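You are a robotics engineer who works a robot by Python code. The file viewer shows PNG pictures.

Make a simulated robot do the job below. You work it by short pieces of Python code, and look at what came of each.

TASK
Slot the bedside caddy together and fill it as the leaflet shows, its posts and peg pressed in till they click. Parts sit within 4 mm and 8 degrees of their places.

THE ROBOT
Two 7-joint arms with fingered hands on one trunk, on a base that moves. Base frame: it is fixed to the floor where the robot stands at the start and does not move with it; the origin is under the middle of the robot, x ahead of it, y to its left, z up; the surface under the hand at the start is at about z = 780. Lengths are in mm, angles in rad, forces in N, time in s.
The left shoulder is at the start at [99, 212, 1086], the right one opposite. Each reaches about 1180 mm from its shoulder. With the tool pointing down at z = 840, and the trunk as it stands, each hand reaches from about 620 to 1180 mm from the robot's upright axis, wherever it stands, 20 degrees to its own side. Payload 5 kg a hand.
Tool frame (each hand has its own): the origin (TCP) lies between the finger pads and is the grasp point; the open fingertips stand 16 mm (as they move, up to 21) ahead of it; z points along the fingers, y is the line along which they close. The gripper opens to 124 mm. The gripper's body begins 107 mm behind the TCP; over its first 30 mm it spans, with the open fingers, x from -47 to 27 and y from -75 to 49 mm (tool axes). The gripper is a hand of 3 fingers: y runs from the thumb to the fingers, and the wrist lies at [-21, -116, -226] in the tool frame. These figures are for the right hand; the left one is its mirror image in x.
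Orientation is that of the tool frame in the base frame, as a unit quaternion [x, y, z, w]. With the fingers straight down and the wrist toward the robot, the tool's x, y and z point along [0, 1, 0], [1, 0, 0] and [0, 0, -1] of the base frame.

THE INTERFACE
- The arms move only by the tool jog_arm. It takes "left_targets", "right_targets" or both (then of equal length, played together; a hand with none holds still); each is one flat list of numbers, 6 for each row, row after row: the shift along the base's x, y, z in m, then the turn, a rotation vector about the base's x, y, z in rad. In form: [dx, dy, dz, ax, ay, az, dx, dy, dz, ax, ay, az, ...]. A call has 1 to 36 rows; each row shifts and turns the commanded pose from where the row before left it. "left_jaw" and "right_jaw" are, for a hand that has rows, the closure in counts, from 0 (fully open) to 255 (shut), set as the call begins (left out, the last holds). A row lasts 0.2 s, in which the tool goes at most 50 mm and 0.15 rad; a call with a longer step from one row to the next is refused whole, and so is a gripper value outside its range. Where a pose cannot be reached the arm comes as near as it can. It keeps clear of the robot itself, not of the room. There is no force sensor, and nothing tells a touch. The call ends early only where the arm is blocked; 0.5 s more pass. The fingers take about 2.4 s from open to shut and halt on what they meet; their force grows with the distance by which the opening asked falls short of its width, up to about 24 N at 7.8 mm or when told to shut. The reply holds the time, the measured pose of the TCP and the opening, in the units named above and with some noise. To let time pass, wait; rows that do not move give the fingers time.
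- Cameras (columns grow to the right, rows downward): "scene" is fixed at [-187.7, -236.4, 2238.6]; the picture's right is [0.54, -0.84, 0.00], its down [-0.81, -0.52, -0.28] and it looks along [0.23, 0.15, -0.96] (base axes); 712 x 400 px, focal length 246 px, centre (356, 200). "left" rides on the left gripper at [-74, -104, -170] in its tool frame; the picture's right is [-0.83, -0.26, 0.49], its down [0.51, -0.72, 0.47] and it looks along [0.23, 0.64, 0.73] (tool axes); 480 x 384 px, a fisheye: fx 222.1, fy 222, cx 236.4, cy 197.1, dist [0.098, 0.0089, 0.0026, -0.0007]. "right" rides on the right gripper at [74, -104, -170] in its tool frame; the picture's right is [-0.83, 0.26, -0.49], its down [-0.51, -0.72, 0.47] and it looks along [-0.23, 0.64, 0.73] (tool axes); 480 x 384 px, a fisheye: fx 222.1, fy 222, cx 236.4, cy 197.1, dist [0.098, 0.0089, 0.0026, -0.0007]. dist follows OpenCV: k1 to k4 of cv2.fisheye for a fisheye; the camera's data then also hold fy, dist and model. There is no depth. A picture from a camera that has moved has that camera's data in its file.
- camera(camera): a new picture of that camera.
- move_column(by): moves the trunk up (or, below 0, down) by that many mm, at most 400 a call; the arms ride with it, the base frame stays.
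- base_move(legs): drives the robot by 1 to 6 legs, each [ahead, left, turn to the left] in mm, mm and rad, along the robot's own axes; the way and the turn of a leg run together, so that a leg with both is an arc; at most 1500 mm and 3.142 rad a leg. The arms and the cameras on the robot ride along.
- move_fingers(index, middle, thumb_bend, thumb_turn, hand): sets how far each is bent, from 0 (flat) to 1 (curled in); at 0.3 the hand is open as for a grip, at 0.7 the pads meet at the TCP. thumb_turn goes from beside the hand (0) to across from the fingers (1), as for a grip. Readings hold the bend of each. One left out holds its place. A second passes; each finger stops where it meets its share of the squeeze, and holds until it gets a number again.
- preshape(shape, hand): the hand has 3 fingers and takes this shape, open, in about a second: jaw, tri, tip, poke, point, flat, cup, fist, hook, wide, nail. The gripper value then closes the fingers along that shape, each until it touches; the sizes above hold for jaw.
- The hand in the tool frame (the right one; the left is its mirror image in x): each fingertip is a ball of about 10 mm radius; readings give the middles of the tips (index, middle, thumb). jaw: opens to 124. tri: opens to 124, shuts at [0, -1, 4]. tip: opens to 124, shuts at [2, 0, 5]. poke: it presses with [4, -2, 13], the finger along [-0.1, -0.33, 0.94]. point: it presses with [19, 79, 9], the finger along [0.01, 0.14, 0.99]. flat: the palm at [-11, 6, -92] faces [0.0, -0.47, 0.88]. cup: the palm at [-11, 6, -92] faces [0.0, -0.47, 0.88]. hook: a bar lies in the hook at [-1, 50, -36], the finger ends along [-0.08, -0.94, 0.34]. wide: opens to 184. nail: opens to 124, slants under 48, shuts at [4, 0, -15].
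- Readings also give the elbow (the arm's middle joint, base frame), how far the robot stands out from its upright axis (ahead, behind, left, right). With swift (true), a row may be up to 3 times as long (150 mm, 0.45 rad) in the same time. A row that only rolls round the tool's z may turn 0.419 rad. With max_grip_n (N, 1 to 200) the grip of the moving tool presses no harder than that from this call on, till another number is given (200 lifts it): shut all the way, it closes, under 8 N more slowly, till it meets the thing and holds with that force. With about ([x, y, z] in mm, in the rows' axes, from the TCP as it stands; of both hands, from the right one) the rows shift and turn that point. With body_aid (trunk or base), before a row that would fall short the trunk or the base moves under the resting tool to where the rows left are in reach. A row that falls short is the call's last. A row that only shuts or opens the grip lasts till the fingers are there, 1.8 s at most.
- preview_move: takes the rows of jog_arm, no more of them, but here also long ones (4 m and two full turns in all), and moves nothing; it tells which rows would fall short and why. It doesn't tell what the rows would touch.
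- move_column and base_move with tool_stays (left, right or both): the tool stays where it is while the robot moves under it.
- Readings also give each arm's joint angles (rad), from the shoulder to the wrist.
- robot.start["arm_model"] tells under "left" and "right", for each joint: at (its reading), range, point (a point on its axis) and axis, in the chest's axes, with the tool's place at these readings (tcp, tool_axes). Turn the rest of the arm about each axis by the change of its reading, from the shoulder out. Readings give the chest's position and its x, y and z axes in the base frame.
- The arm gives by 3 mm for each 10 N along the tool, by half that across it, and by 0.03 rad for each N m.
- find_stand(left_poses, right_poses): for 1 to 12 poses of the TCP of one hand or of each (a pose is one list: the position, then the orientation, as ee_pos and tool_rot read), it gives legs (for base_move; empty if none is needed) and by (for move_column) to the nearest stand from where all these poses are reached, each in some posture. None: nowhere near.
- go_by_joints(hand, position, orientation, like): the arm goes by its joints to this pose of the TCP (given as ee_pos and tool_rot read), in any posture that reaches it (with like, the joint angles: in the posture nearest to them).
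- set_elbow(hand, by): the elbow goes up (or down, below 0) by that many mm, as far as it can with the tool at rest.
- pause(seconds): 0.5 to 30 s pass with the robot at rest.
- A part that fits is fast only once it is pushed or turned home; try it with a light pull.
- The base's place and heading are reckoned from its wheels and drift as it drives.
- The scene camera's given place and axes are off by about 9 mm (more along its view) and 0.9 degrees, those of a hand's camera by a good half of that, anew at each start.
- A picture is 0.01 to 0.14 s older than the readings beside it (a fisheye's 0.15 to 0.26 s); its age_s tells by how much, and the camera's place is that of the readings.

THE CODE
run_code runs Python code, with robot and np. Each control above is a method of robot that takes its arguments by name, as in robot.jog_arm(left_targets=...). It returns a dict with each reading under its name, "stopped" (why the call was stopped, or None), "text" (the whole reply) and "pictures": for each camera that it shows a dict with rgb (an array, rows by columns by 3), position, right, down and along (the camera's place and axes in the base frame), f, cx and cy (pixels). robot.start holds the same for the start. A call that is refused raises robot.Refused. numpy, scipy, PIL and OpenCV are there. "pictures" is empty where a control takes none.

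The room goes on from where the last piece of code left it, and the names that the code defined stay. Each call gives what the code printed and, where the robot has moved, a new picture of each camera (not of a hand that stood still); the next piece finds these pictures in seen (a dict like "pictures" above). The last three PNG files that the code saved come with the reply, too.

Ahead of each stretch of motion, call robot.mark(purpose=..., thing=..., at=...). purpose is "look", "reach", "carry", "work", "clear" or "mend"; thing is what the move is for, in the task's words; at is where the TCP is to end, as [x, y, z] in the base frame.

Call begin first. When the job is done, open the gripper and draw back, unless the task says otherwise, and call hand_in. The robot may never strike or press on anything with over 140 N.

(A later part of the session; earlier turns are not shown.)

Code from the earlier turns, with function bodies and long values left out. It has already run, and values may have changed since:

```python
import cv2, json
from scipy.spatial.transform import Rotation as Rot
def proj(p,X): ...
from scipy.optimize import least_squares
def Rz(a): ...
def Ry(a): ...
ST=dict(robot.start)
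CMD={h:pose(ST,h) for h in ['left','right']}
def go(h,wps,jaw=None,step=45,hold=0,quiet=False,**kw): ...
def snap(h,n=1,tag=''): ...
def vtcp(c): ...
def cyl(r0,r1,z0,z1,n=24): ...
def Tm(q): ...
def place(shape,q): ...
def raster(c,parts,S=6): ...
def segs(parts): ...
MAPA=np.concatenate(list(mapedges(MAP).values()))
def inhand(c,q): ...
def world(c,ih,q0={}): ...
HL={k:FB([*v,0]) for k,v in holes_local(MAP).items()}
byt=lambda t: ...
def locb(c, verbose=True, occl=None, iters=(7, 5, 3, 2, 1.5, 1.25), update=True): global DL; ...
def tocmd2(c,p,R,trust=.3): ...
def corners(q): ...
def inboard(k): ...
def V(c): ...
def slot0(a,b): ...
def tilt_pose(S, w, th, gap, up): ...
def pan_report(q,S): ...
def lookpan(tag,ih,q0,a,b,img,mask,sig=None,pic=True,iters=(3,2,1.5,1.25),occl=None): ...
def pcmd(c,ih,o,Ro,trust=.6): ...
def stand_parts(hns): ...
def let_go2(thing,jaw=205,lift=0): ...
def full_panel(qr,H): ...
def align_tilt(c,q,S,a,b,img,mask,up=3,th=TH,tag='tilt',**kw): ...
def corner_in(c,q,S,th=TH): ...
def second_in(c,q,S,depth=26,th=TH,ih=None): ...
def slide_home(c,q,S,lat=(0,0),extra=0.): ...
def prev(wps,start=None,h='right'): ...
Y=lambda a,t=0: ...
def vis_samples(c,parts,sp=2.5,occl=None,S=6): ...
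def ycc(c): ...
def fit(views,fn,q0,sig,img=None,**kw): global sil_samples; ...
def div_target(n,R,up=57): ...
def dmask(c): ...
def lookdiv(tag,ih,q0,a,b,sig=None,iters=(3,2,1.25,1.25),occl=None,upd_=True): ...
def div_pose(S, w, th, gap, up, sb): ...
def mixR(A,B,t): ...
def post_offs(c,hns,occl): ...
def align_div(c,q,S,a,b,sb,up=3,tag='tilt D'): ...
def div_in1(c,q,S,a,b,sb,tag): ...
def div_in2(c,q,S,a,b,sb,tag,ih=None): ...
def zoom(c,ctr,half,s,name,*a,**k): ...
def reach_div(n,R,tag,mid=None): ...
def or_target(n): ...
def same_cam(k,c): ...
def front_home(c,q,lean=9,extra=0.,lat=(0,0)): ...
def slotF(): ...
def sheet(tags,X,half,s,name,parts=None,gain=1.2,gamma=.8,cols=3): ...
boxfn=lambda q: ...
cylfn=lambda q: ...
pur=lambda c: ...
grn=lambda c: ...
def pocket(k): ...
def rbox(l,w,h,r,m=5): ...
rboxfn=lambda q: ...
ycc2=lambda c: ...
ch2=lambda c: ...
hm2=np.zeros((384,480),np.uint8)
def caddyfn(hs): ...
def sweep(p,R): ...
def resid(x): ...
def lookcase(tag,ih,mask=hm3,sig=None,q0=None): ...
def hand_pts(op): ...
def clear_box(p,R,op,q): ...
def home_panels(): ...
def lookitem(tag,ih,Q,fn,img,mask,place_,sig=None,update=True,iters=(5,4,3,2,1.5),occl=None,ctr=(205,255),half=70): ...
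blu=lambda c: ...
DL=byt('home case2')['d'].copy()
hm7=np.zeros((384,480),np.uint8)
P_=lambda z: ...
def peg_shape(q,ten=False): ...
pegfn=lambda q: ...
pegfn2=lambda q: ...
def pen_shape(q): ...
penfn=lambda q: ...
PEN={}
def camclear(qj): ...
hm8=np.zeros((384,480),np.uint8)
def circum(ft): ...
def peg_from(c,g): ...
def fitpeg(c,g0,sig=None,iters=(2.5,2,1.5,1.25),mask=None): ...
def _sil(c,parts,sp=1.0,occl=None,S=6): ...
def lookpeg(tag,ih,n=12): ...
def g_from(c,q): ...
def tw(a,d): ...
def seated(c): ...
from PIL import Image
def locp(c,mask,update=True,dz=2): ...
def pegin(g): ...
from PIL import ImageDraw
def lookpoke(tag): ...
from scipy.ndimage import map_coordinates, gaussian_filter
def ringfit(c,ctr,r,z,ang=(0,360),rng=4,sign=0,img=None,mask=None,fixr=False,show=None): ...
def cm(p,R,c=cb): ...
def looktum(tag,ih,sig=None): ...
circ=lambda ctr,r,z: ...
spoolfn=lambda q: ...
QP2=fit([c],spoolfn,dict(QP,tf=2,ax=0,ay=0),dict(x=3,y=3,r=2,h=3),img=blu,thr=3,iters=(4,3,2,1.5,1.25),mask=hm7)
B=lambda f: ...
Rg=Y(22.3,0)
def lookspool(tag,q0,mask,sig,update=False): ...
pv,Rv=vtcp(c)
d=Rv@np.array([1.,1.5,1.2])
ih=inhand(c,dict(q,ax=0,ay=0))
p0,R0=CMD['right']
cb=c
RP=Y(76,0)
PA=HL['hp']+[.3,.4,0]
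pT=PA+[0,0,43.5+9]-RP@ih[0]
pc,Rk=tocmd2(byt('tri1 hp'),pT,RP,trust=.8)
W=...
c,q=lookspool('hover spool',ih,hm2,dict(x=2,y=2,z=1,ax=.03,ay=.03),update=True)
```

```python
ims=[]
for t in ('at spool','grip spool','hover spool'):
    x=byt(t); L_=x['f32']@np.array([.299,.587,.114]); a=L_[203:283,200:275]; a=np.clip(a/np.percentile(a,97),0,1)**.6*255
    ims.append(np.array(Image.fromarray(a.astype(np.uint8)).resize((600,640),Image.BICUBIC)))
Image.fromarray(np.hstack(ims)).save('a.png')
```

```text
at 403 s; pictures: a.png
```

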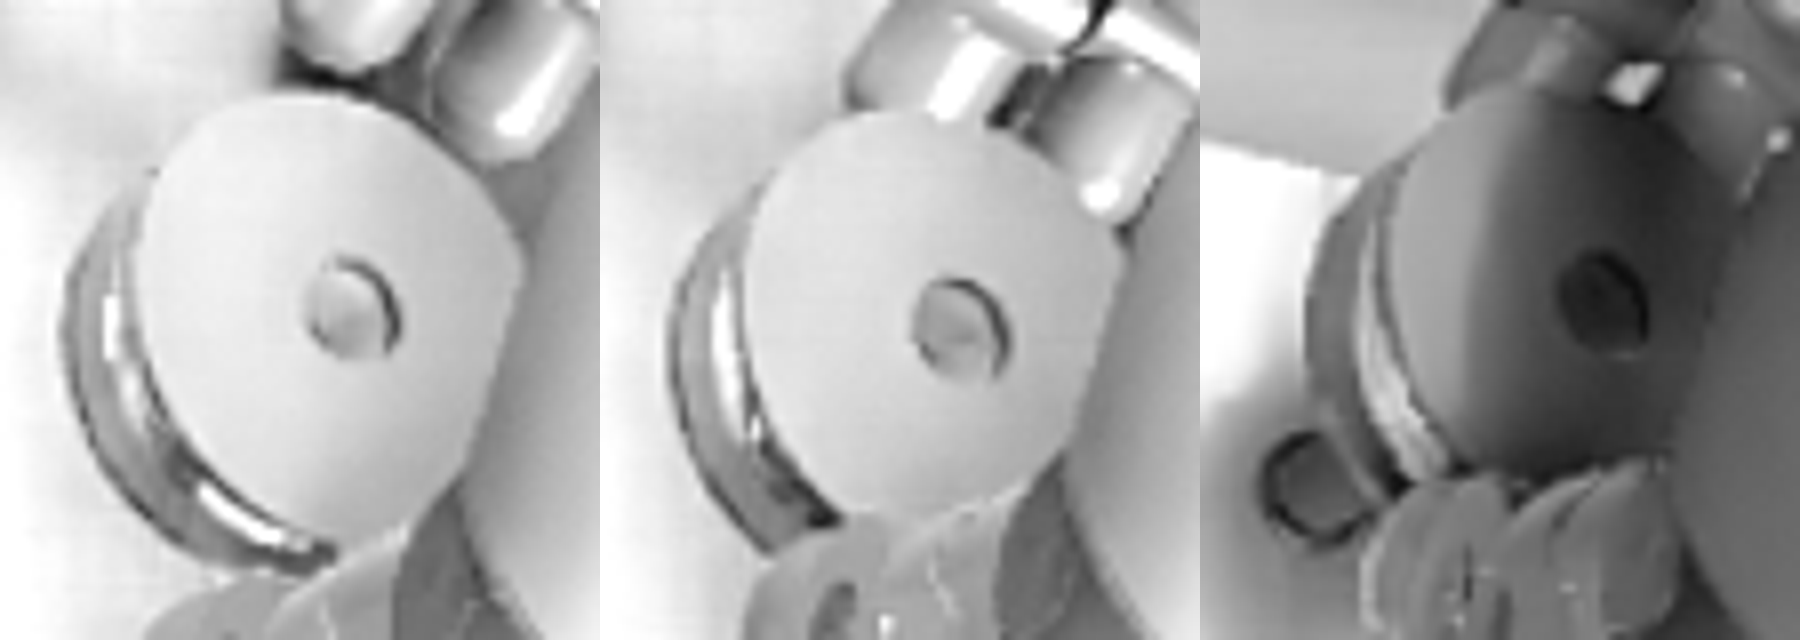

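```python
YL=lambda f:np.log(f@np.array([.299,.587,.114])+8); BL=lambda f:(f[...,2]-f[...,0]*.5-f[...,1]*.5)/(f.sum(2)+30)*3
def circfit(c,q0,sig,CS,iters=(2.5,1.8,1.3,1.0),mask=None,verbose=True):
    v=V(c); q=dict(q0); ks=list(sig); x0=np.array([q0[k] for k in ks],float); x=x0.copy(); sg=np.array([sig[k] for k in ks])
    dc=v['position']-[q0['x'],q0['y'],q0['z']]; a0=np.arctan2(dc[1],dc[0]); IM={id(cs[4]):cs[4](c['f32']) for cs in CS}
    def pts(q,cs,a,dr=0): return np.array([q['x'],q['y'],q['z']])+np.c_[(cs[0](q)+dr)*np.cos(a),(cs[0](q)+dr)*np.sin(a),np.full(len(a),cs[1](q))]@Rot.from_rotvec([q['ax'],q['ay'],0]).as_matrix().T
    for rg in iters:
        q.update(zip(ks,x)); D=[]
        for cs in CS:
            a=a0+np.radians(np.concatenate([np.arange(*r_,max(3,60/cs[0](q))) for r_ in cs[2]])); u=proj(v,pts(q,cs,a)); t=proj(v,pts(q,cs,a+.01))-u; t/=np.linalg.norm(t,axis=1)[:,None]; n=np.c_[-t[:,1],t[:,0]]
            n*=np.sign(((proj(v,pts(q,cs,a,.5))-u)*n).sum(1))[:,None]; s=np.arange(-rg-.5,rg+.51,.1); g=u[:,None]+n[:,None]*s[None,:,None]
            pr=sum(map_coordinates(IM[id(cs[4])],[g[...,1]+t[:,1:2]*k,g[...,0]+t[:,0:1]*k],order=3) for k in(-.7,0,.7))/3; d=(pr[:,10:]-pr[:,:-10]); d=d*cs[3] if cs[3] else np.abs(d); k=d.argmax(1); ok=(k>0)&(k<d.shape[1]-1)&(d.max(1)>.06)
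            if mask is not None: ok&=mask[u[:,1].astype(int),u[:,0].astype(int)]==0
            D.append((cs,a[ok],u[ok]+n[ok]*s[5:-5][k[ok]][:,None],n[ok]))
        def ef(x):
            qq=dict(q); qq.update(zip(ks,x)); return [((proj(v,pts(qq,cs,a))-uv)*n).sum(1)*cs[5] for cs,a,uv,n in D if len(a)]
        def res(x):
            r=np.concatenate(ef(x))/.25; return np.r_[np.sign(r)*np.sqrt(np.log1p(r*r)),(x-x0)/sg]
        r=least_squares(res,x,x_scale=sg); x=r.x
    q.update(zip(ks,x)); sd=np.sqrt(np.diag(np.linalg.inv(r.jac.T@r.jac)))
    if verbose: print(' '.join(f"{k}={(np.degrees(a) if k[0]=='a' else a):.2f}({(np.degrees(b) if k[0]=='a' else b):.2f})" for k,a,b in zip(ks,x,sd)),[(len(e),round(float(np.median(e)),2),round(float(np.median(np.abs(e))),2)) for e in ef(x)])
    return q
CS=[(lambda q:q['r'],lambda q:q['h'],[(-75,25)],-1,YL,1),(lambda q:q['r'],lambda q:0,[(-70,25)],1,YL,1),(lambda q:q['rh'],lambda q:q['h'],[(110,250)],1,YL,1),
    (lambda q:q['rh'],lambda q:q['h'],[(0,360)],1,BL,.5),(lambda q:q['r'],lambda q:q['h'],[(-180,-90)],-1,BL,.5)]
QS0=dict(x=674.6,y=-89.,z=792.6,r=28.05,rh=6.73,h=19.,ax=0,ay=0)
for t in ('over spool','at spool'):
    qa=circfit(byt(t),QS0,dict(x=2,y=2,r=.5,rh=.5,h=2),CS); qa_=circfit(byt(t),qa,dict(x=2,y=2,z=2,ax=.1,ay=.1),CS)
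qb=circfit(byt('grip spool'),dict(qa,x=673.6,y=-89.6),dict(x=2,y=2,z=2,ax=.1,ay=.1),CS); print(inhand(byt('grip spool'),dict(qb,yaw=0))[0])
qh_=circfit(c,dict(qa,x=q['x'],y=q['y'],z=q['z']-1,ax=q['ax'],ay=q['ay']),dict(x=3,y=3,z=3,ax=.15,ay=.15),CS,iters=(3,2.5,1.8,1.3,1))
o_,R_=inhand(c,dict(qh_,yaw=0)); print(o_,R_[:,2],np.array([qh_[k] for k in 'xyz'])-HL['hp'])
spl=lambda q:place([cyl(q['r'],q['r'],0,.01,48),cyl(q['r'],q['r'],q['h'],q['h']+.01,48),cyl(q['rh'],q['rh'],q['h'],q['h']+.01,24)],q)
zoom(V(c),(238,243),36,15,'a.png',1.8,.6,segs=segs(spl(qh_)))
```

```text
x=673.79(0.12) y=-88.58(0.09) r=27.85(0.09) rh=5.97(0.09) h=20.86(0.20) [(34, -0.0, 0.1), (31, 0.01, 0.11), (14, -0.15, 0.25), (24, 0.12, 0.17), (30, 0.05, 0.13)]
x=673.88(0.31) y=-88.55(0.13) z=792.46(0.50) ax=0.13(0.38) ay=-0.03(0.28) [(34, -0.01, 0.11), (31, -0.01, 0.18), (14, -0.17, 0.25), (23, 0.09, 0.15), (30, 0.03, 0.12)]
x=674.04(0.12) y=-88.81(0.08) r=28.26(0.09) rh=6.01(0.08) h=19.86(0.16) [(34, 0.06, 0.18), (32, 0.0, 0.15), (14, 0.01, 0.1), (20, 0.02, 0.06), (23, -0.16, 0.16)]
x=674.46(0.27) y=-88.34(0.15) z=792.34(0.37) ax=1.38(0.41) ay=-0.79(0.25) [(34, 0.01, 0.12), (32, 0.01, 0.16), (15, -0.01, 0.14), (22, 0.04, 0.11), (27, -0.08, 0.08)]
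x=673.48(0.26) y=-89.22(0.13) z=792.60(0.37) ax=1.00(0.35) ay=-0.53(0.26) [(34, 0.01, 0.11), (32, -0.02, 0.12), (15, -0.05, 0.16), (22, 0.04, 0.09), (21, -0.1, 0.25)]
[ 0.64 -2.63 15.33]
x=411.87(0.22) y=360.23(0.32) z=870.26(0.45) ax=-2.65(0.38) ay=3.73(0.24) [(27, 0.0, 0.12), (19, -0.08, 0.11), (14, -0.36, 0.36), (31, 0.13, 0.18), (24, 0.05, 0.08)]
[-0.67 -2.12 10.01] [-0.03  0.06 -1.  ] [ 2.08  2.45 56.77]
at 403 s; pictures: a.png
```

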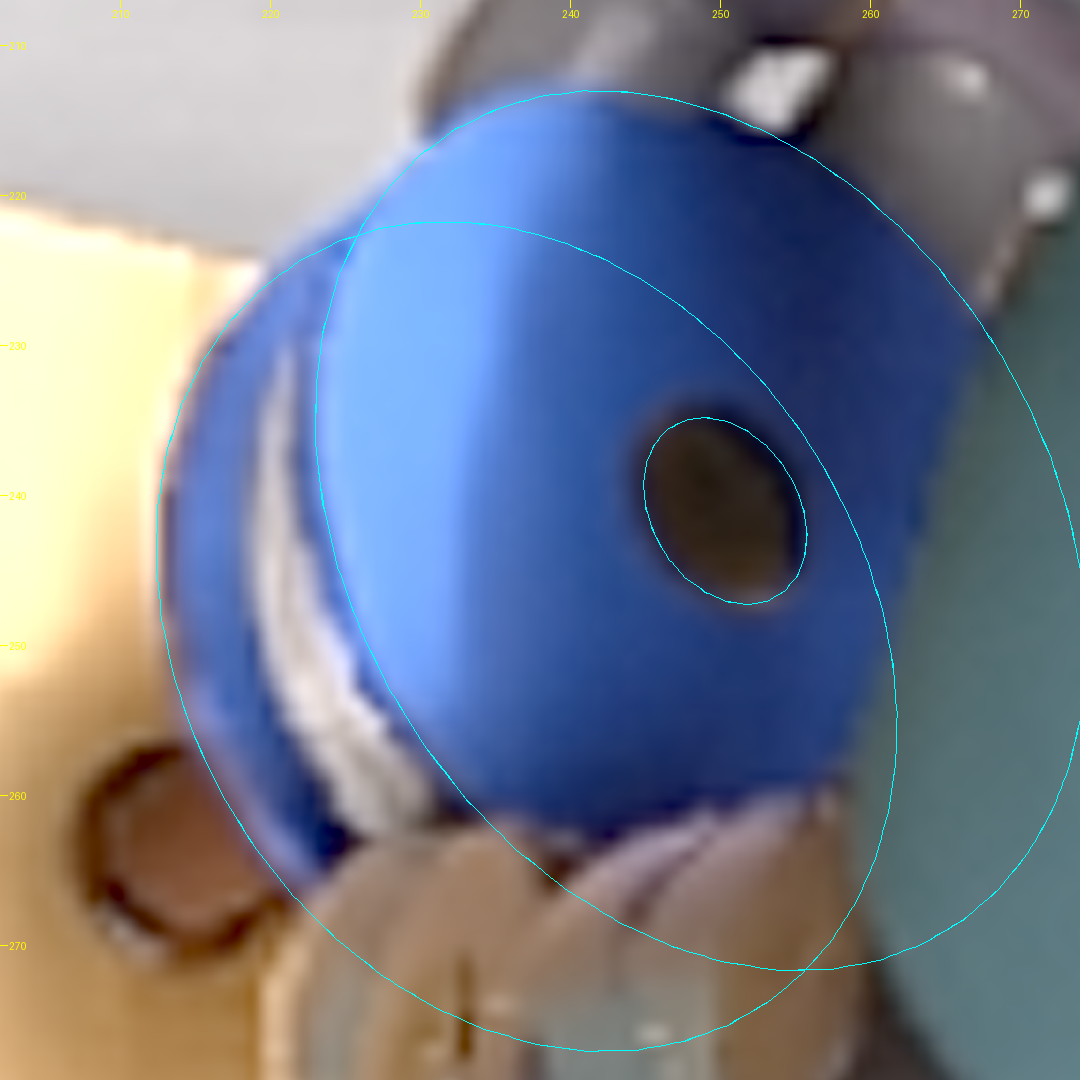

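```python
QS1=dict(qa,yaw=0); qh_=dict(qh_,yaw=0,ax=np.radians(-3.2),ay=np.radians(3.5)); ih=inhand(c,qh_); ih=(ih[0]+[0,.3,.3],ih[1])
PA=HL['hp']+[.25,.3,0]; pc,Rk=pcmd(c,ih,PA+[0,0,43.5+2.5],np.eye(3),trust=.85)
print(pc-CMD['right'][0])
go('right',[(pc+[0,0,4],Rk,5),(pc,Rk)],hold=2,quiet=True); print(ST['right_fingertips'])
def lookspool2(tag,ih,iters=(2.5,1.8,1.3,1)):
    c=snap('right',12,tag); c['cmd']=CMD['right']; c['d']=DL.copy(); qq=world(c,ih,QS1)
    m=cv2.dilate(raster(V(c),cylfn(dict(qq,r=29))+pegfn(pegin(dict(dx=0,dy=0,up=0,ax=0,ay=0))),1),np.ones((7,7),np.uint8)); c['mask']=np.maximum(hm2,m); locb(c,iters=(4,3,2,1.5,1.25)); c['mask']=hm2
    q=circfit(c,world(c,ih,QS1),dict(x=2,y=2,z=1.5,ax=.05,ay=.05),CS,iters=iters); o_,R_=inhand(c,q); print(' in hand',o_,R_[:,2],'bottom-hole',np.array([q[k] for k in 'xyz'])-HL['hp'],'| by last grip',np.array([world(c,ih,QS1)[k] for k in 'xyz'])-HL['hp'])
    zoom(V(c),(232,246),40,13,'a.png',1.8,.6,segs=segs(spl(q)+pegfn(pegin(dict(dx=0,dy=0,up=0,ax=0,ay=0)))[:1])); return c,q
c,q=lookspool2('low spool',ih)
```

```text
[ -1.96  -2.61 -10.54]
[[11.9, 27.2, 4.7], [-12.8, 28.9, 4.2], [1.1, -33.4, 2.9]]
loc board 41/46 rest 56/77 TCP [409.86 357.93 868.69] rot [ 1.28 -4.46 76.01] | -cmd [ 3.33  1.03 -2.27] | board moved [ 0.37 -0.04] 0.01 sd [0.13 0.29]
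x=410.32(0.26) y=356.11(0.37) z=859.07(0.45) ax=-0.29(0.52) ay=-0.11(0.25) [(17, -0.0, 0.11), (18, -0.01, 0.15), (15, -0.16, 0.28), (27, 0.13, 0.13), (26, 0.03, 0.12)]
 in hand [-0.61 -2.32  9.5 ] [-0.03  0.07 -1.  ] bottom-hole [ 0.18 -1.61 45.58] | by last grip [ 0.39 -1.09 44.82]
at 404 s; pictures: scene, right, a.png
```

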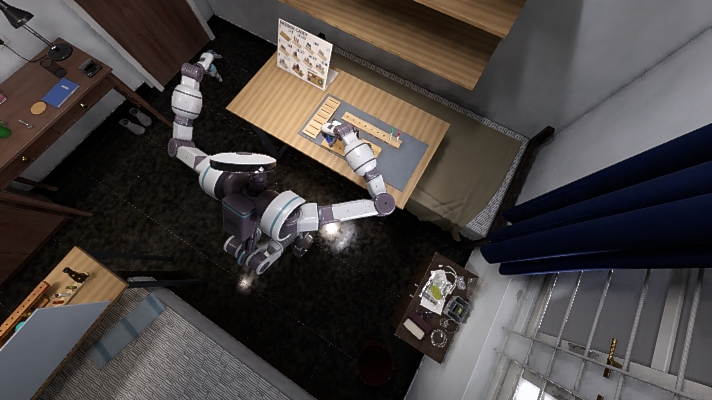

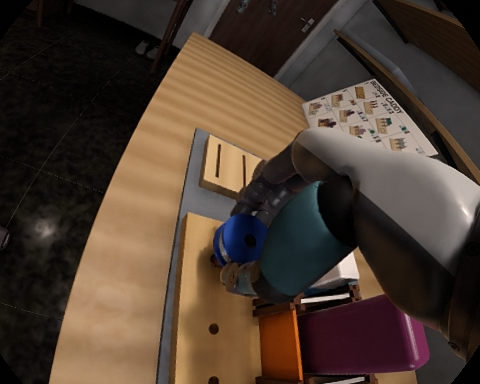

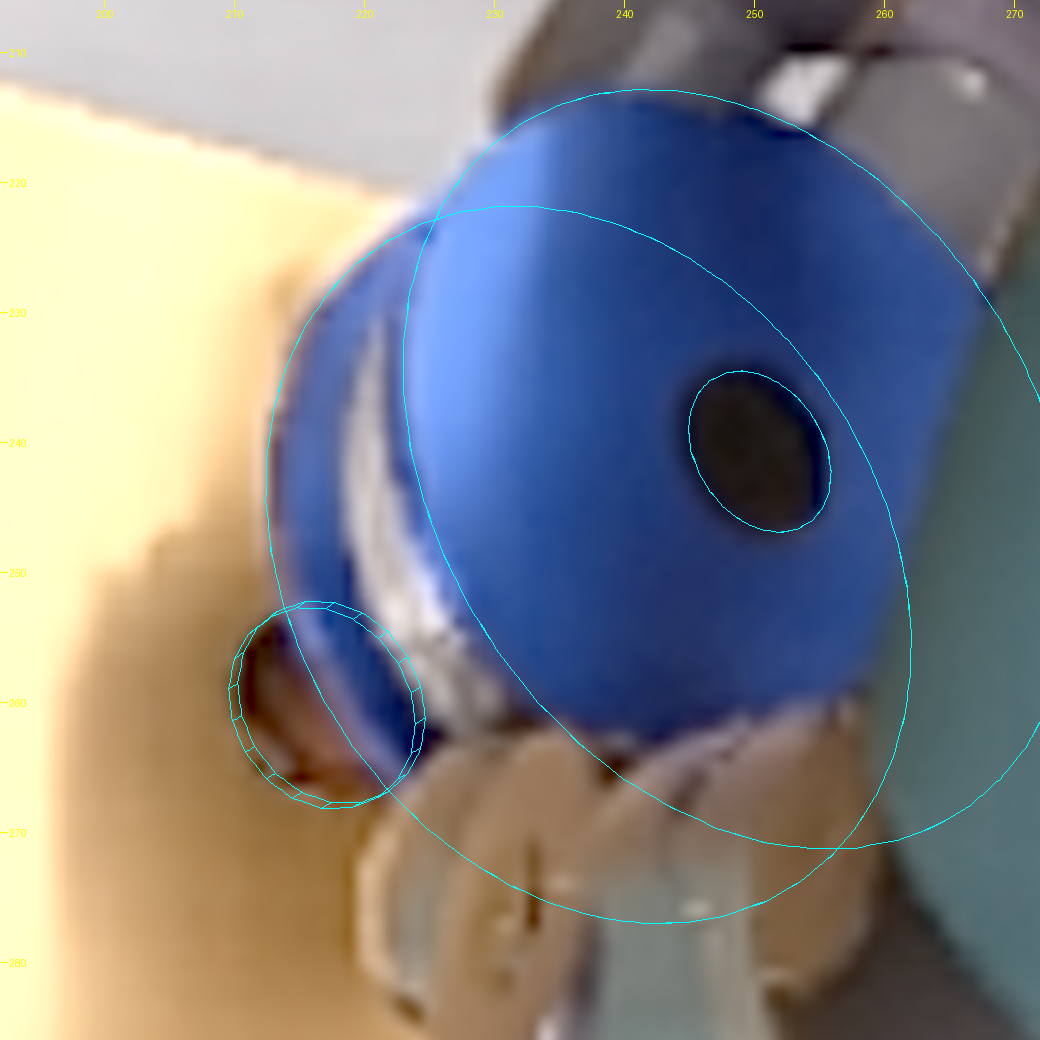

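```python
p0,R0=CMD['right']; d=np.array([0,1.6,0]); ih=inhand(c,q)
go('right',[(p0+d,R0),(p0+d-[0,0,9],R0,2.3)],hold=1,quiet=True); print(ST['right_fingertips'])
c,q=lookspool2('in spool',ih)
```

```text
[[11.9, 27.2, 4.7], [-12.8, 28.9, 4.2], [1.1, -33.4, 2.9]]
loc board 38/39 rest 55/71 TCP [409.19 359.72 861.86] rot [ 0.71 -4.93 75.94] | -cmd [ 2.65  1.22 -0.1 ] | board moved [-0.25 -0.08] -0.07 sd [0.14 0.3 ]
x=410.27(0.24) y=358.07(0.34) z=851.49(0.40) ax=-0.04(0.45) ay=-2.01(0.26) [(20, -0.08, 0.15), (20, -0.01, 0.12), (15, -0.16, 0.16), (27, 0.09, 0.1), (23, 0.08, 0.12)]
 in hand [-1.04 -2.07 10.31] [-0.01  0.06 -1.  ] bottom-hole [ 0.22  0.36 38.  ] | by last grip [-0.3   0.17 38.76]
at 405 s; pictures: scene, right, a.png
```

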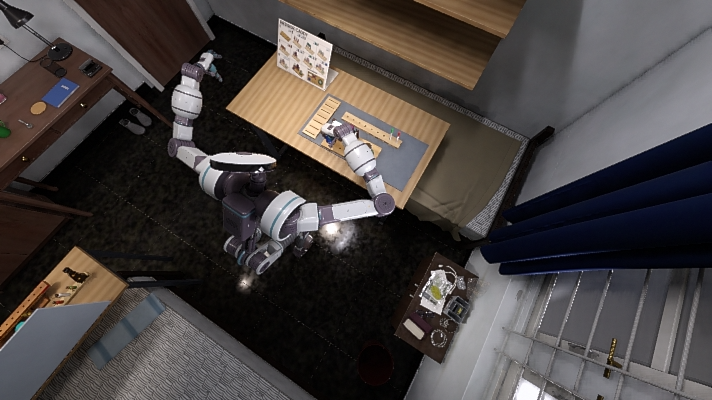

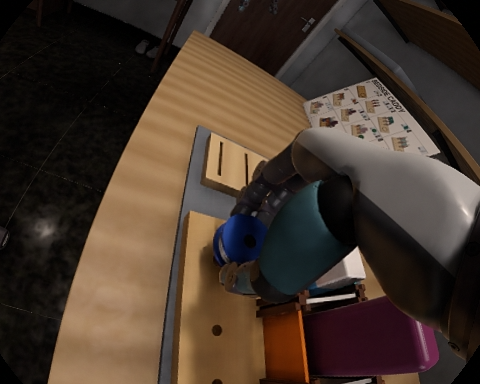

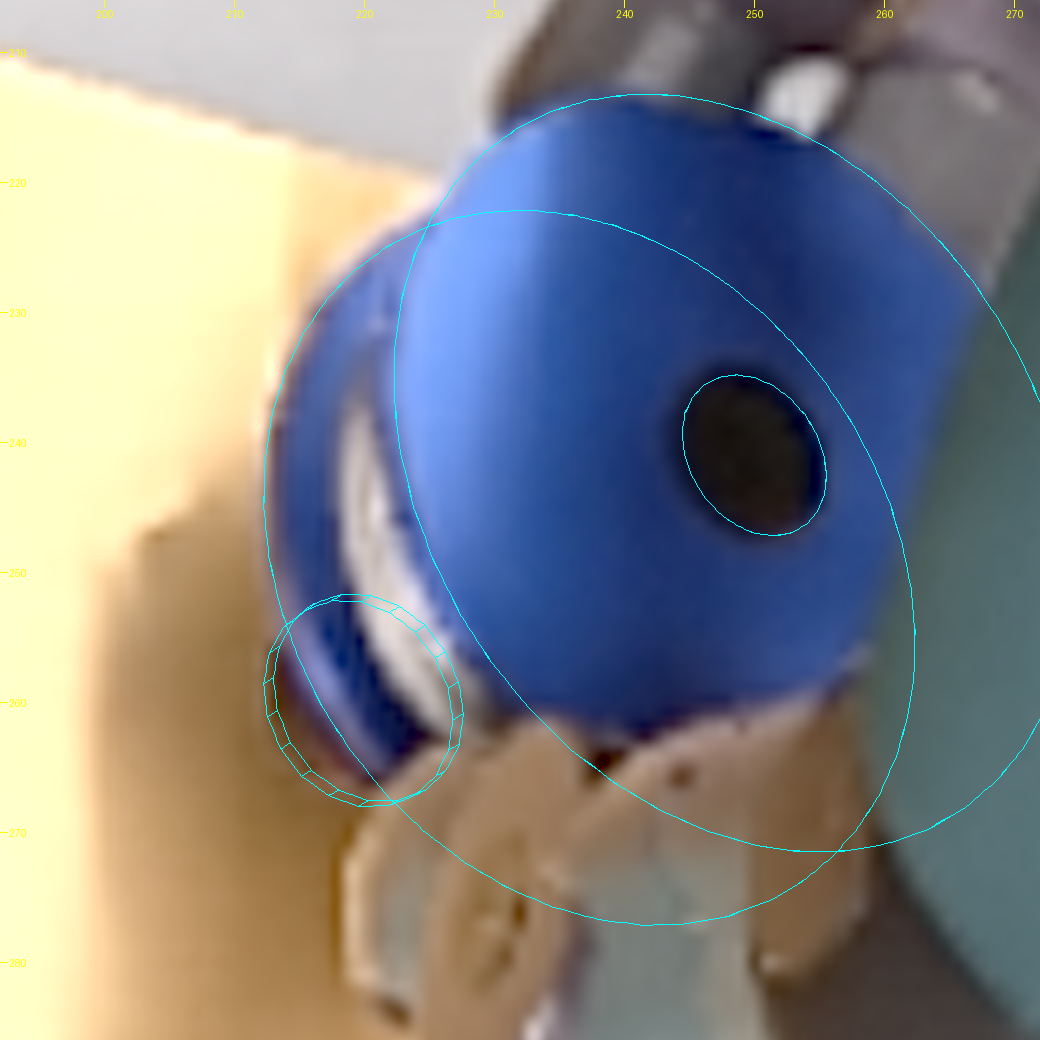

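```python
p0,R0=CMD['right']
go('right',[(p0-[0,0,16],R0,4)],hold=1,quiet=True); print(ST['right_fingertips'])
c,q=lookspool2('in2 spool',ih)
```

```text
[[11.9, 27.2, 4.7], [-12.8, 28.9, 4.2], [0.0, -33.3, 3.0]]
loc board 40/40 rest 54/66 TCP [409.11 359.65 847.52] rot [ 1.02 -4.84 75.98] | -cmd [2.58 1.15 1.56] | board moved [ 0.09 -0.27] 0.03 sd [0.14 0.3 ]
x=410.67(0.29) y=357.87(0.40) z=836.87(0.48) ax=-0.62(0.48) ay=-1.94(0.25) [(19, -0.07, 0.13), (15, -0.03, 0.11), (14, -0.38, 0.38), (31, 0.14, 0.14), (25, 0.03, 0.14)]
 in hand [-1.56 -2.12 10.59] [ 0.    0.07 -1.  ] bottom-hole [ 0.59  0.45 23.38] | by last grip [-0.43  0.43 24.41]
at 406 s; pictures: scene, right, a.png
```

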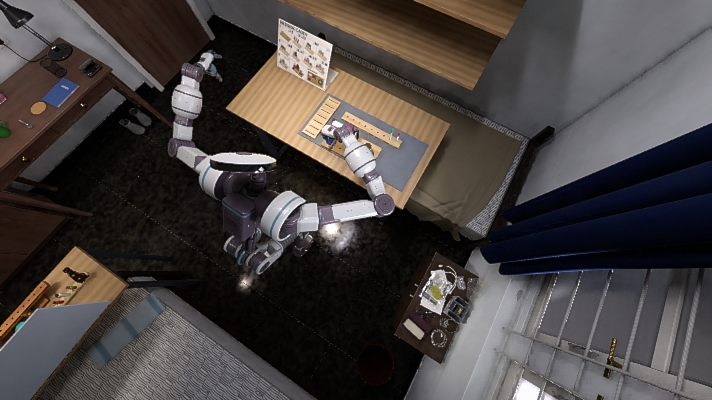

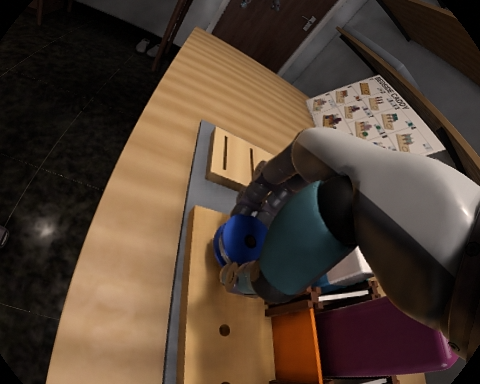

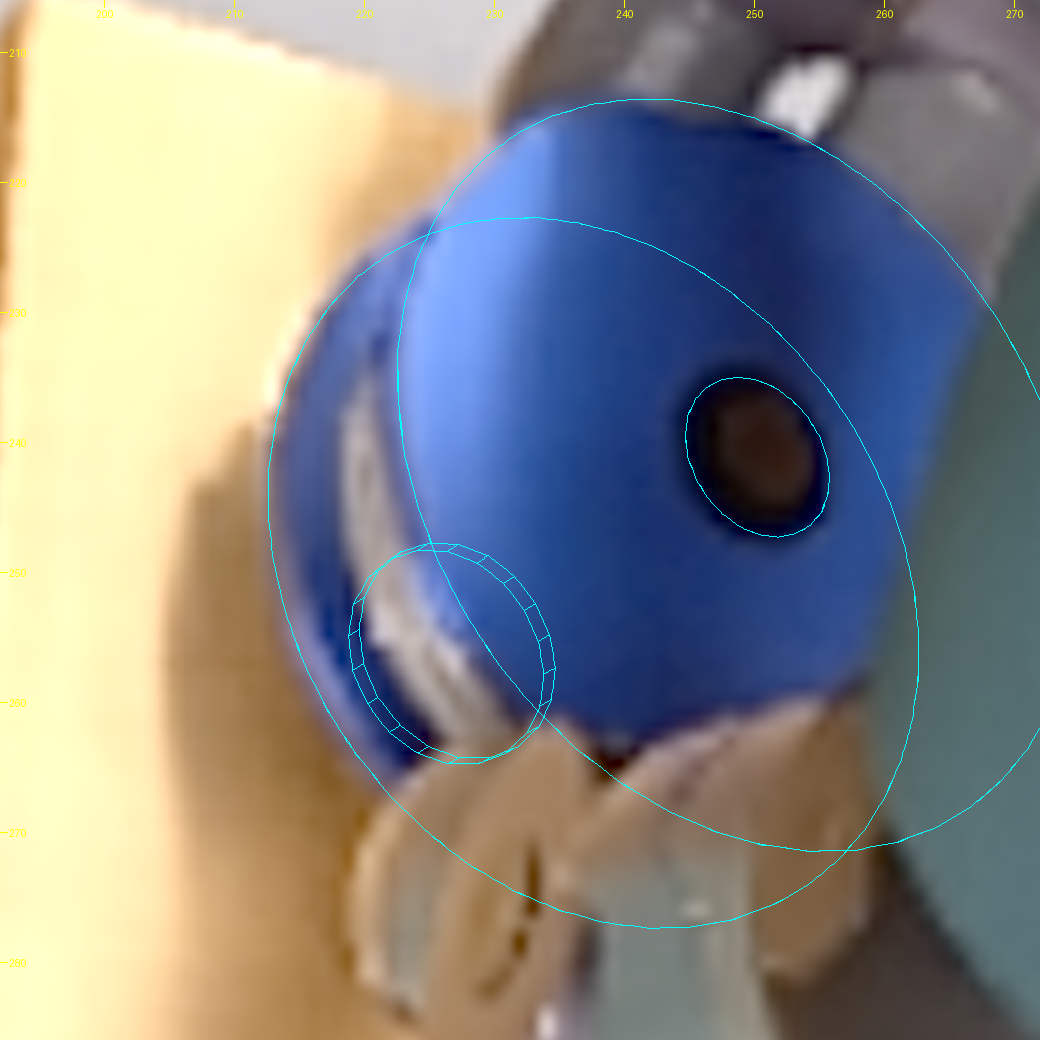

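```python
pv,Rv=vtcp(c); print([round((pv+Rv@np.array(t))[2]-q['z'],1) for t in ST['right_fingertips']], np.array(ST['right_ee_pos'])-CMD['right'][0])
p0,R0=CMD['right']
go('right',[(p0-[0,0,19.5],R0,5)],hold=2,quiet=True); print(ST['right_fingertips'],np.array(ST['right_ee_pos'])-CMD['right'][0])
c,q=lookspool2('home spool',inhand(c,q))
```

```text
[np.float64(7.5), np.float64(9.0), np.float64(5.3)] [-0.34  0.1  -0.96]
[[11.9, 27.2, 4.7], [-12.8, 28.9, 4.2], [0.0, -33.3, 3.0]] [ 0.86 -0.1   3.44]
loc board 35/47 rest 51/63 TCP [409.76 361.97 826.46] rot [ 1.42 -4.62 76.06] | -cmd [3.23 3.47 0.01] | board moved [-0.1   1.53] -0.07 sd [0.17 0.46]
x=412.15(0.26) y=360.85(0.41) z=814.60(0.53) ax=-0.80(0.53) ay=-1.51(0.24) [(18, 0.01, 0.1), (27, 0.03, 0.11), (8, 0.45, 0.45), (13, 0.1, 0.11), (27, -0.03, 0.1)]
 in hand [-2.26 -1.38 11.86] [ 0.    0.08 -1.  ] bottom-hole [2.04 1.85 1.11] | by last grip [1.12 1.21 2.31]
at 408 s; pictures: scene, right, a.png
```

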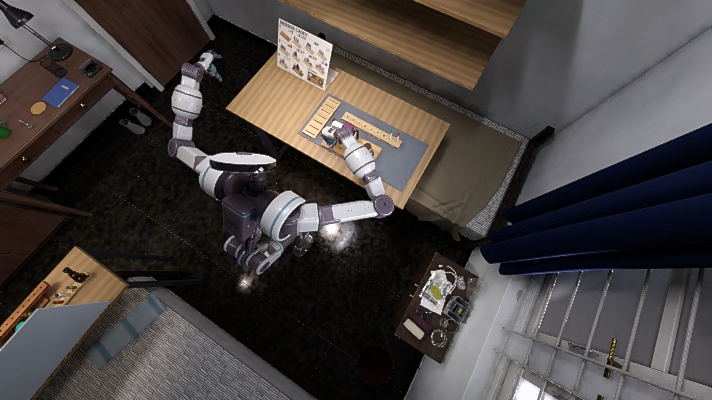

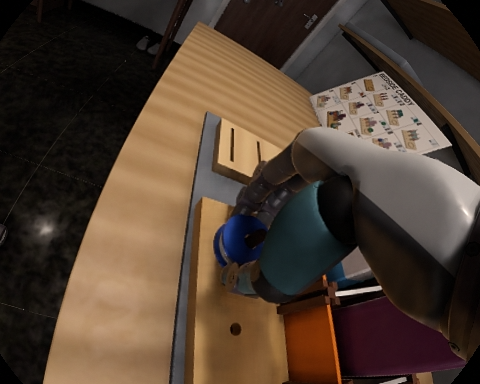

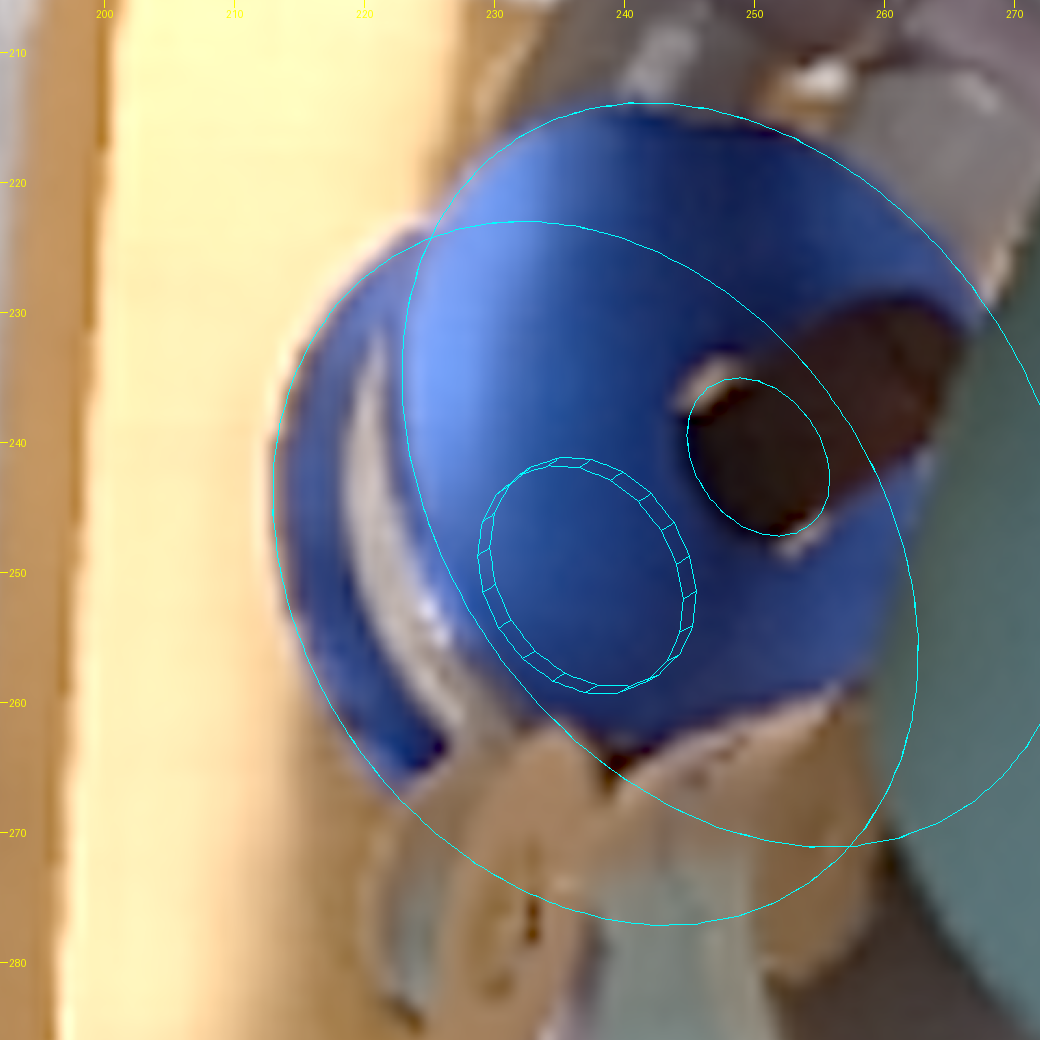

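```python
p0,R0=CMD['right']; cb=byt('in2 spool'); cp_=byt('over spool')
robot.mark(purpose='clear',thing='spool',at=[409.,360.,885.])
go('right',[(p0+[0,0,3.5],R0)],quiet=True)
p0,R0=CMD['right']
RPEN=Ry(np.radians(-5))@Y(45,0); print(RPEN)
def pen_at(q,z): u=Tm(q)[:,2]; return np.array([q['x'],q['y'],q['z']])+u*(z-q['z'])/u[2]
PG_=np.array([647.6,46.6,923.5]); pT=PG_-RPEN@np.array([0,2.,4.5]); pc,Rk=tocmd2(cp_,pT,RPEN,trust=.7)
W=[(p0,R0),(p0,R0),(p0,R0),(p0+[0,0,20],R0,10),(p0+[-3,-3,58],R0,20),cm([398,255,955],Y(66),cb),cm([470,125,985],Y(52),cb),(pc+[-25,8,52],Rk),(pc+[0,0,36],Rk,25),(pc,Rk,12)]
print(prev([(w[0],w[1]) for w in W]))
go('right',W[:5],jaw=108,quiet=True)
robot.mark(purpose='reach',thing='green pen',at=[float(x) for x in pT])
go('right',W[5:],jaw=178,hold=1,quiet=True); print(ST['right_fingertips'],ST['right_opening'],ST['right_joint angles'])
c=snap('right',12,'at green'); c['cmd']=CMD['right']; c['d']=DL.copy()
c['mask']=np.maximum(hm8,cv2.dilate(raster(V(c),penfn(PEN['red'])+penfn(PEN['green']),1),np.ones((9,9),np.uint8))); locb(c,update=False); c['mask']=hm8
zoom(V(c),(220,255),45,12,'a.png',1.4,.7,segs=segs(penfn(PEN['green'])))
```

```text
[[-0.7   0.7   0.09]
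 [ 0.71  0.71  0.  ]
 [-0.06  0.06 -1.  ]]
['every row is in reach']
[[12.3, 28.0, 4.7], [-12.2, 28.6, 4.3], [-0.2, -29.1, 4.0]] 37.8 [1.967, 0.956, -1.073, 1.421, 1.595, -1.154, -0.417]
loc board 39/54 rest 242/291 TCP [648.1   43.48 925.79] rot [-1.88 -5.65 45.03] | -cmd [ 4.7  -2.02 -3.3 ] | board moved [ 1.46 -3.7 ] 0.23 sd [0.11 0.14]
at 415 s; pictures: scene, right, a.png
```

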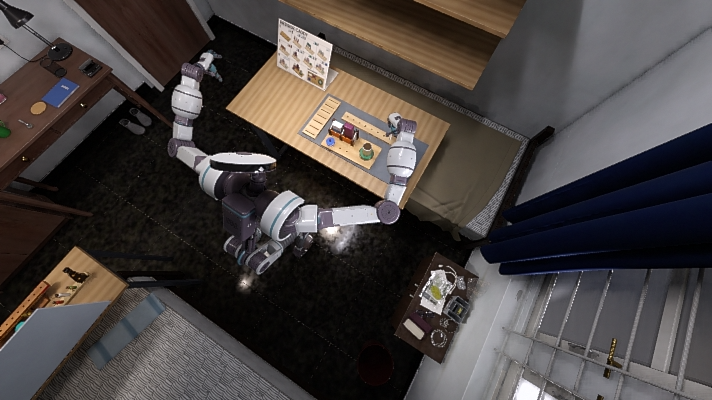

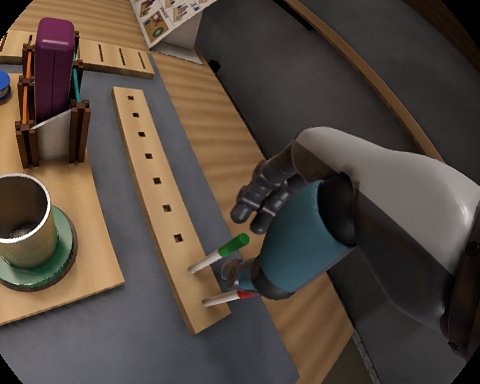

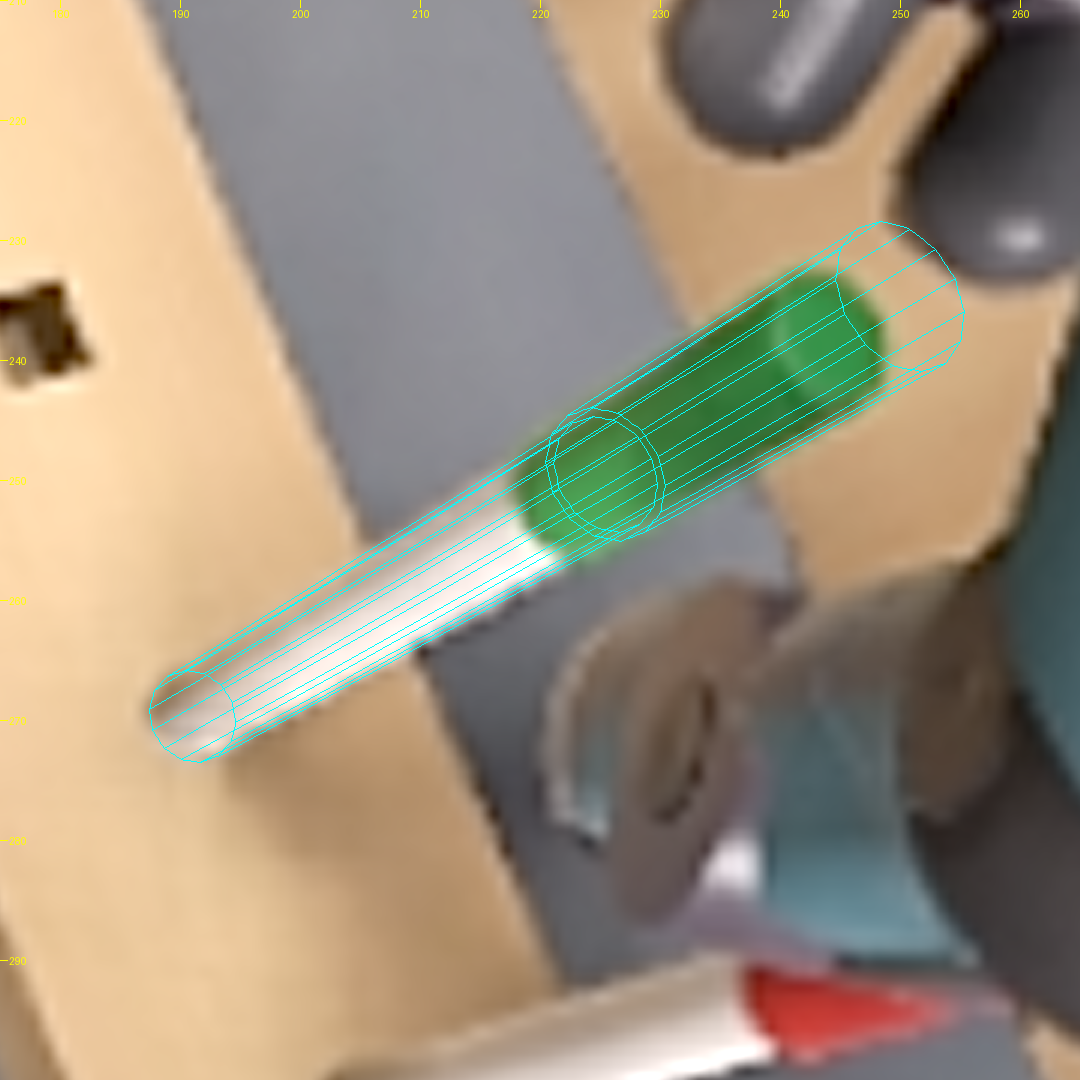

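```python
vs=[byt('over spool'),byt('at spool'),c]; 
for k in('green','red'):
    PEN[k]=fit(vs,penfn,dict(PEN[k],h=123,hc=41,r=5,rc=5.8),dict(x=2,y=2,r=.3,rc=.3,h=5,hc=3,ax=.03,ay=.03),img=ycc2,thr=3,iters=(5,4,3,2,1.5,1.25),mask=hm8)
    print(pen_at(PEN[k],PEN[k]['z']+PEN[k]['h']))
pv,Rv=vtcp(c)
zoom(V(c),(220,255),45,12,'a.png',1.4,.7,segs=segs(penfn(PEN['green'])))
zoom(V(vs[1]),(175,105),100,5.4,'b.png',1.4,.7,segs=segs(penfn(PEN['green'])+penfn(PEN['red'])))
print(Rv.T@(pen_at(PEN['green'],920)-pv))
```

```text
x=647.30(0.06) y=47.31(0.05) r=5.00(0.02) rc=5.93(0.02) h=120.67(0.06) hc=39.50(0.17) ax=-0.02(0.04) ay=1.10(0.04) | n [322, 331, 377] med [0.17, 0.19, 0.19]
[649.61  47.35 929.84]
x=649.27(0.07) y=0.40(0.04) r=5.18(0.02) rc=5.92(0.02) h=120.62(0.09) hc=39.88(0.23) ax=0.21(0.05) ay=0.83(0.08) | n [326, 282, 249] med [0.17, 0.25, 0.2]
[651.02  -0.04 929.79]
[2.18 3.22 5.92]
at 415 s; pictures: a.png, b.png
```

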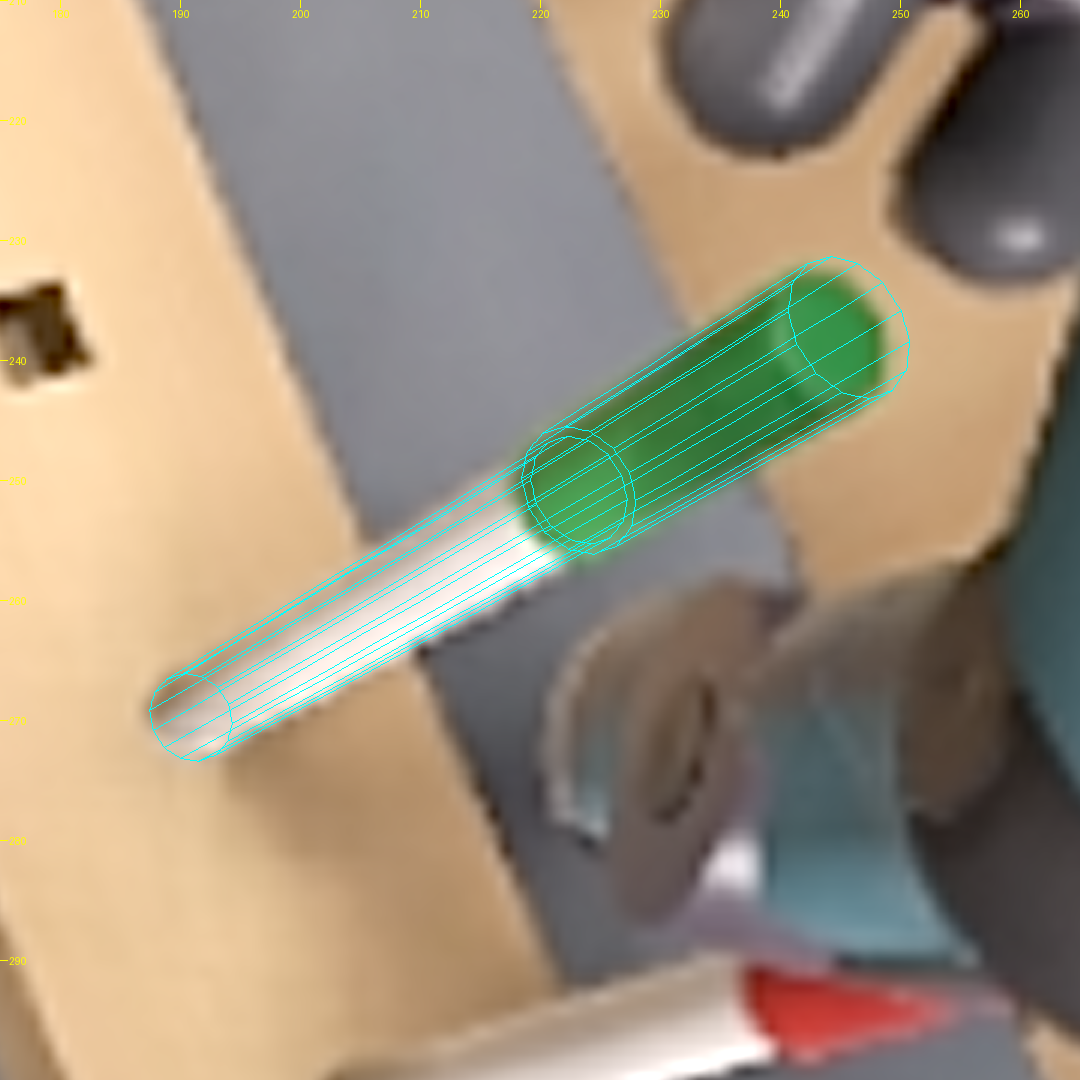

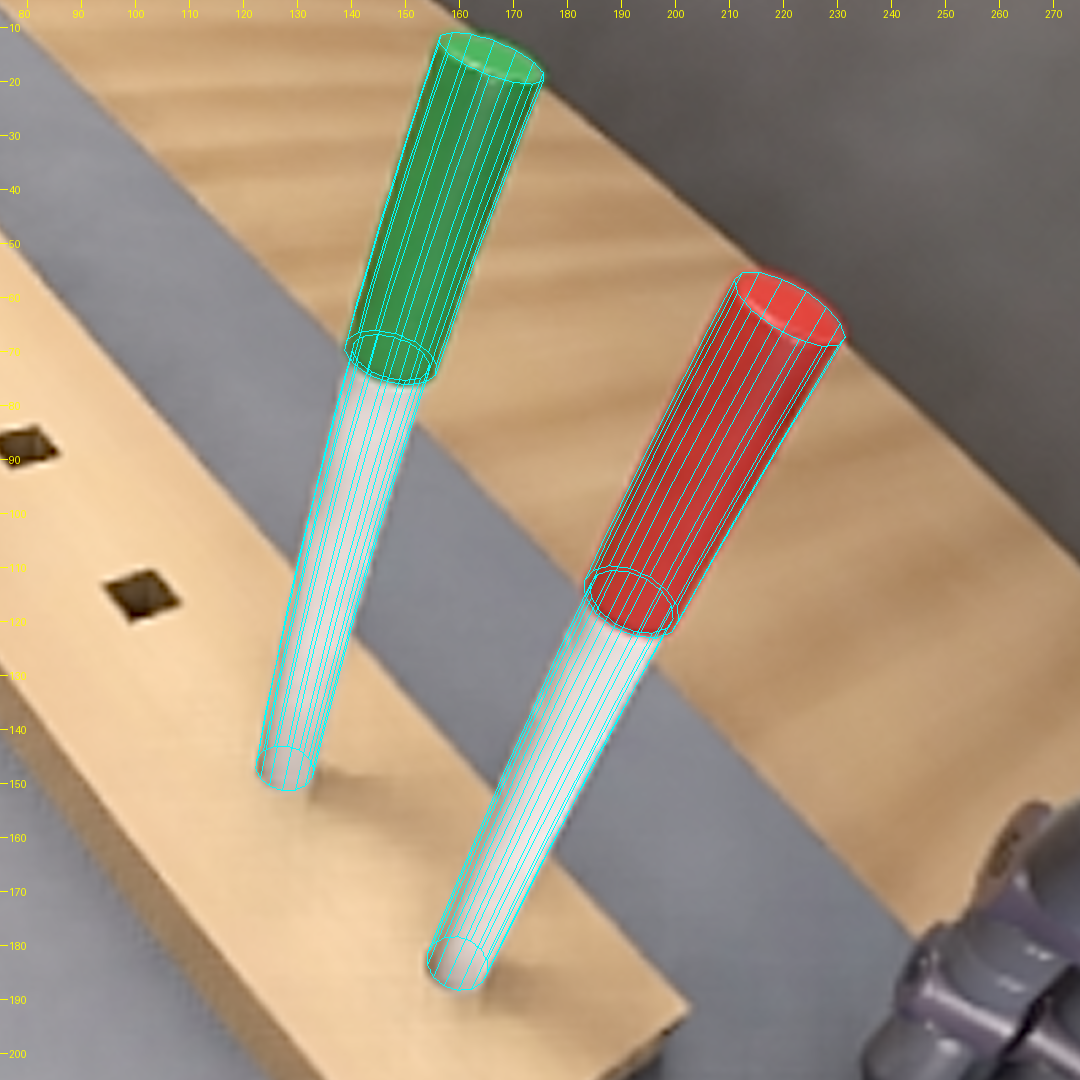

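```python
print(np.array(ST['right_ee_pos'])-CMD['right'][0], c['d'], [ (t,np.round(byt(t)['d'],4)) for t in('over spool','at spool','in2 spool','home spool','at tumbler')])
np.set_printoptions(precision=4); print(c['d'],byt('at spool')['d'],byt('in2 spool')['d'],byt('over peg')['d']); np.set_printoptions(precision=2)
def overlay(c,name,s=3):
    v=V(c); im=Image.fromarray((np.clip((c['f32']/255)**.8*1.2,0,1)*255).astype(np.uint8)).resize((480*s,384*s),Image.BICUBIC); dr=ImageDraw.Draw(im)
    for u in (proj(v,MAPA[:,:3])+.5)*s: dr.ellipse([u[0]-1,u[1]-1,u[0]+1,u[1]+1],fill='cyan')
    im.save(name)
overlay(c,'a.png')
```

```text
[-0.5  -2.3  -1.79] [ 0.    0.    0.    5.68 -1.82 -1.92] [('over spool', array([ 0.  ,  0.02,  0.  ,  5.83, -2.22, -0.08])), ('at spool', array([0.  , 0.01, 0.  , 2.81, 0.06, 0.93])), ('in2 spool', array([ 0.  , -0.01,  0.  ,  1.56,  0.18,  1.07])), ('home spool', array([ 0.01,  0.  ,  0.  ,  4.04,  1.67, -2.93])), ('at tumbler', array([ 0.01,  0.02,  0.  ,  5.83, -1.31,  3.65]))]
[ 0.0038  0.0042  0.0048  5.6813 -1.8192 -1.9174] [0.0009 0.012  0.0024 2.8099 0.0565 0.9258] [ 0.0016 -0.0062  0.0014  1.5648  0.1798  1.0748] [ 0.0006  0.007   0.0016  3.1112  0.6226 -0.1465]
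at 415 s; pictures: a.png
```

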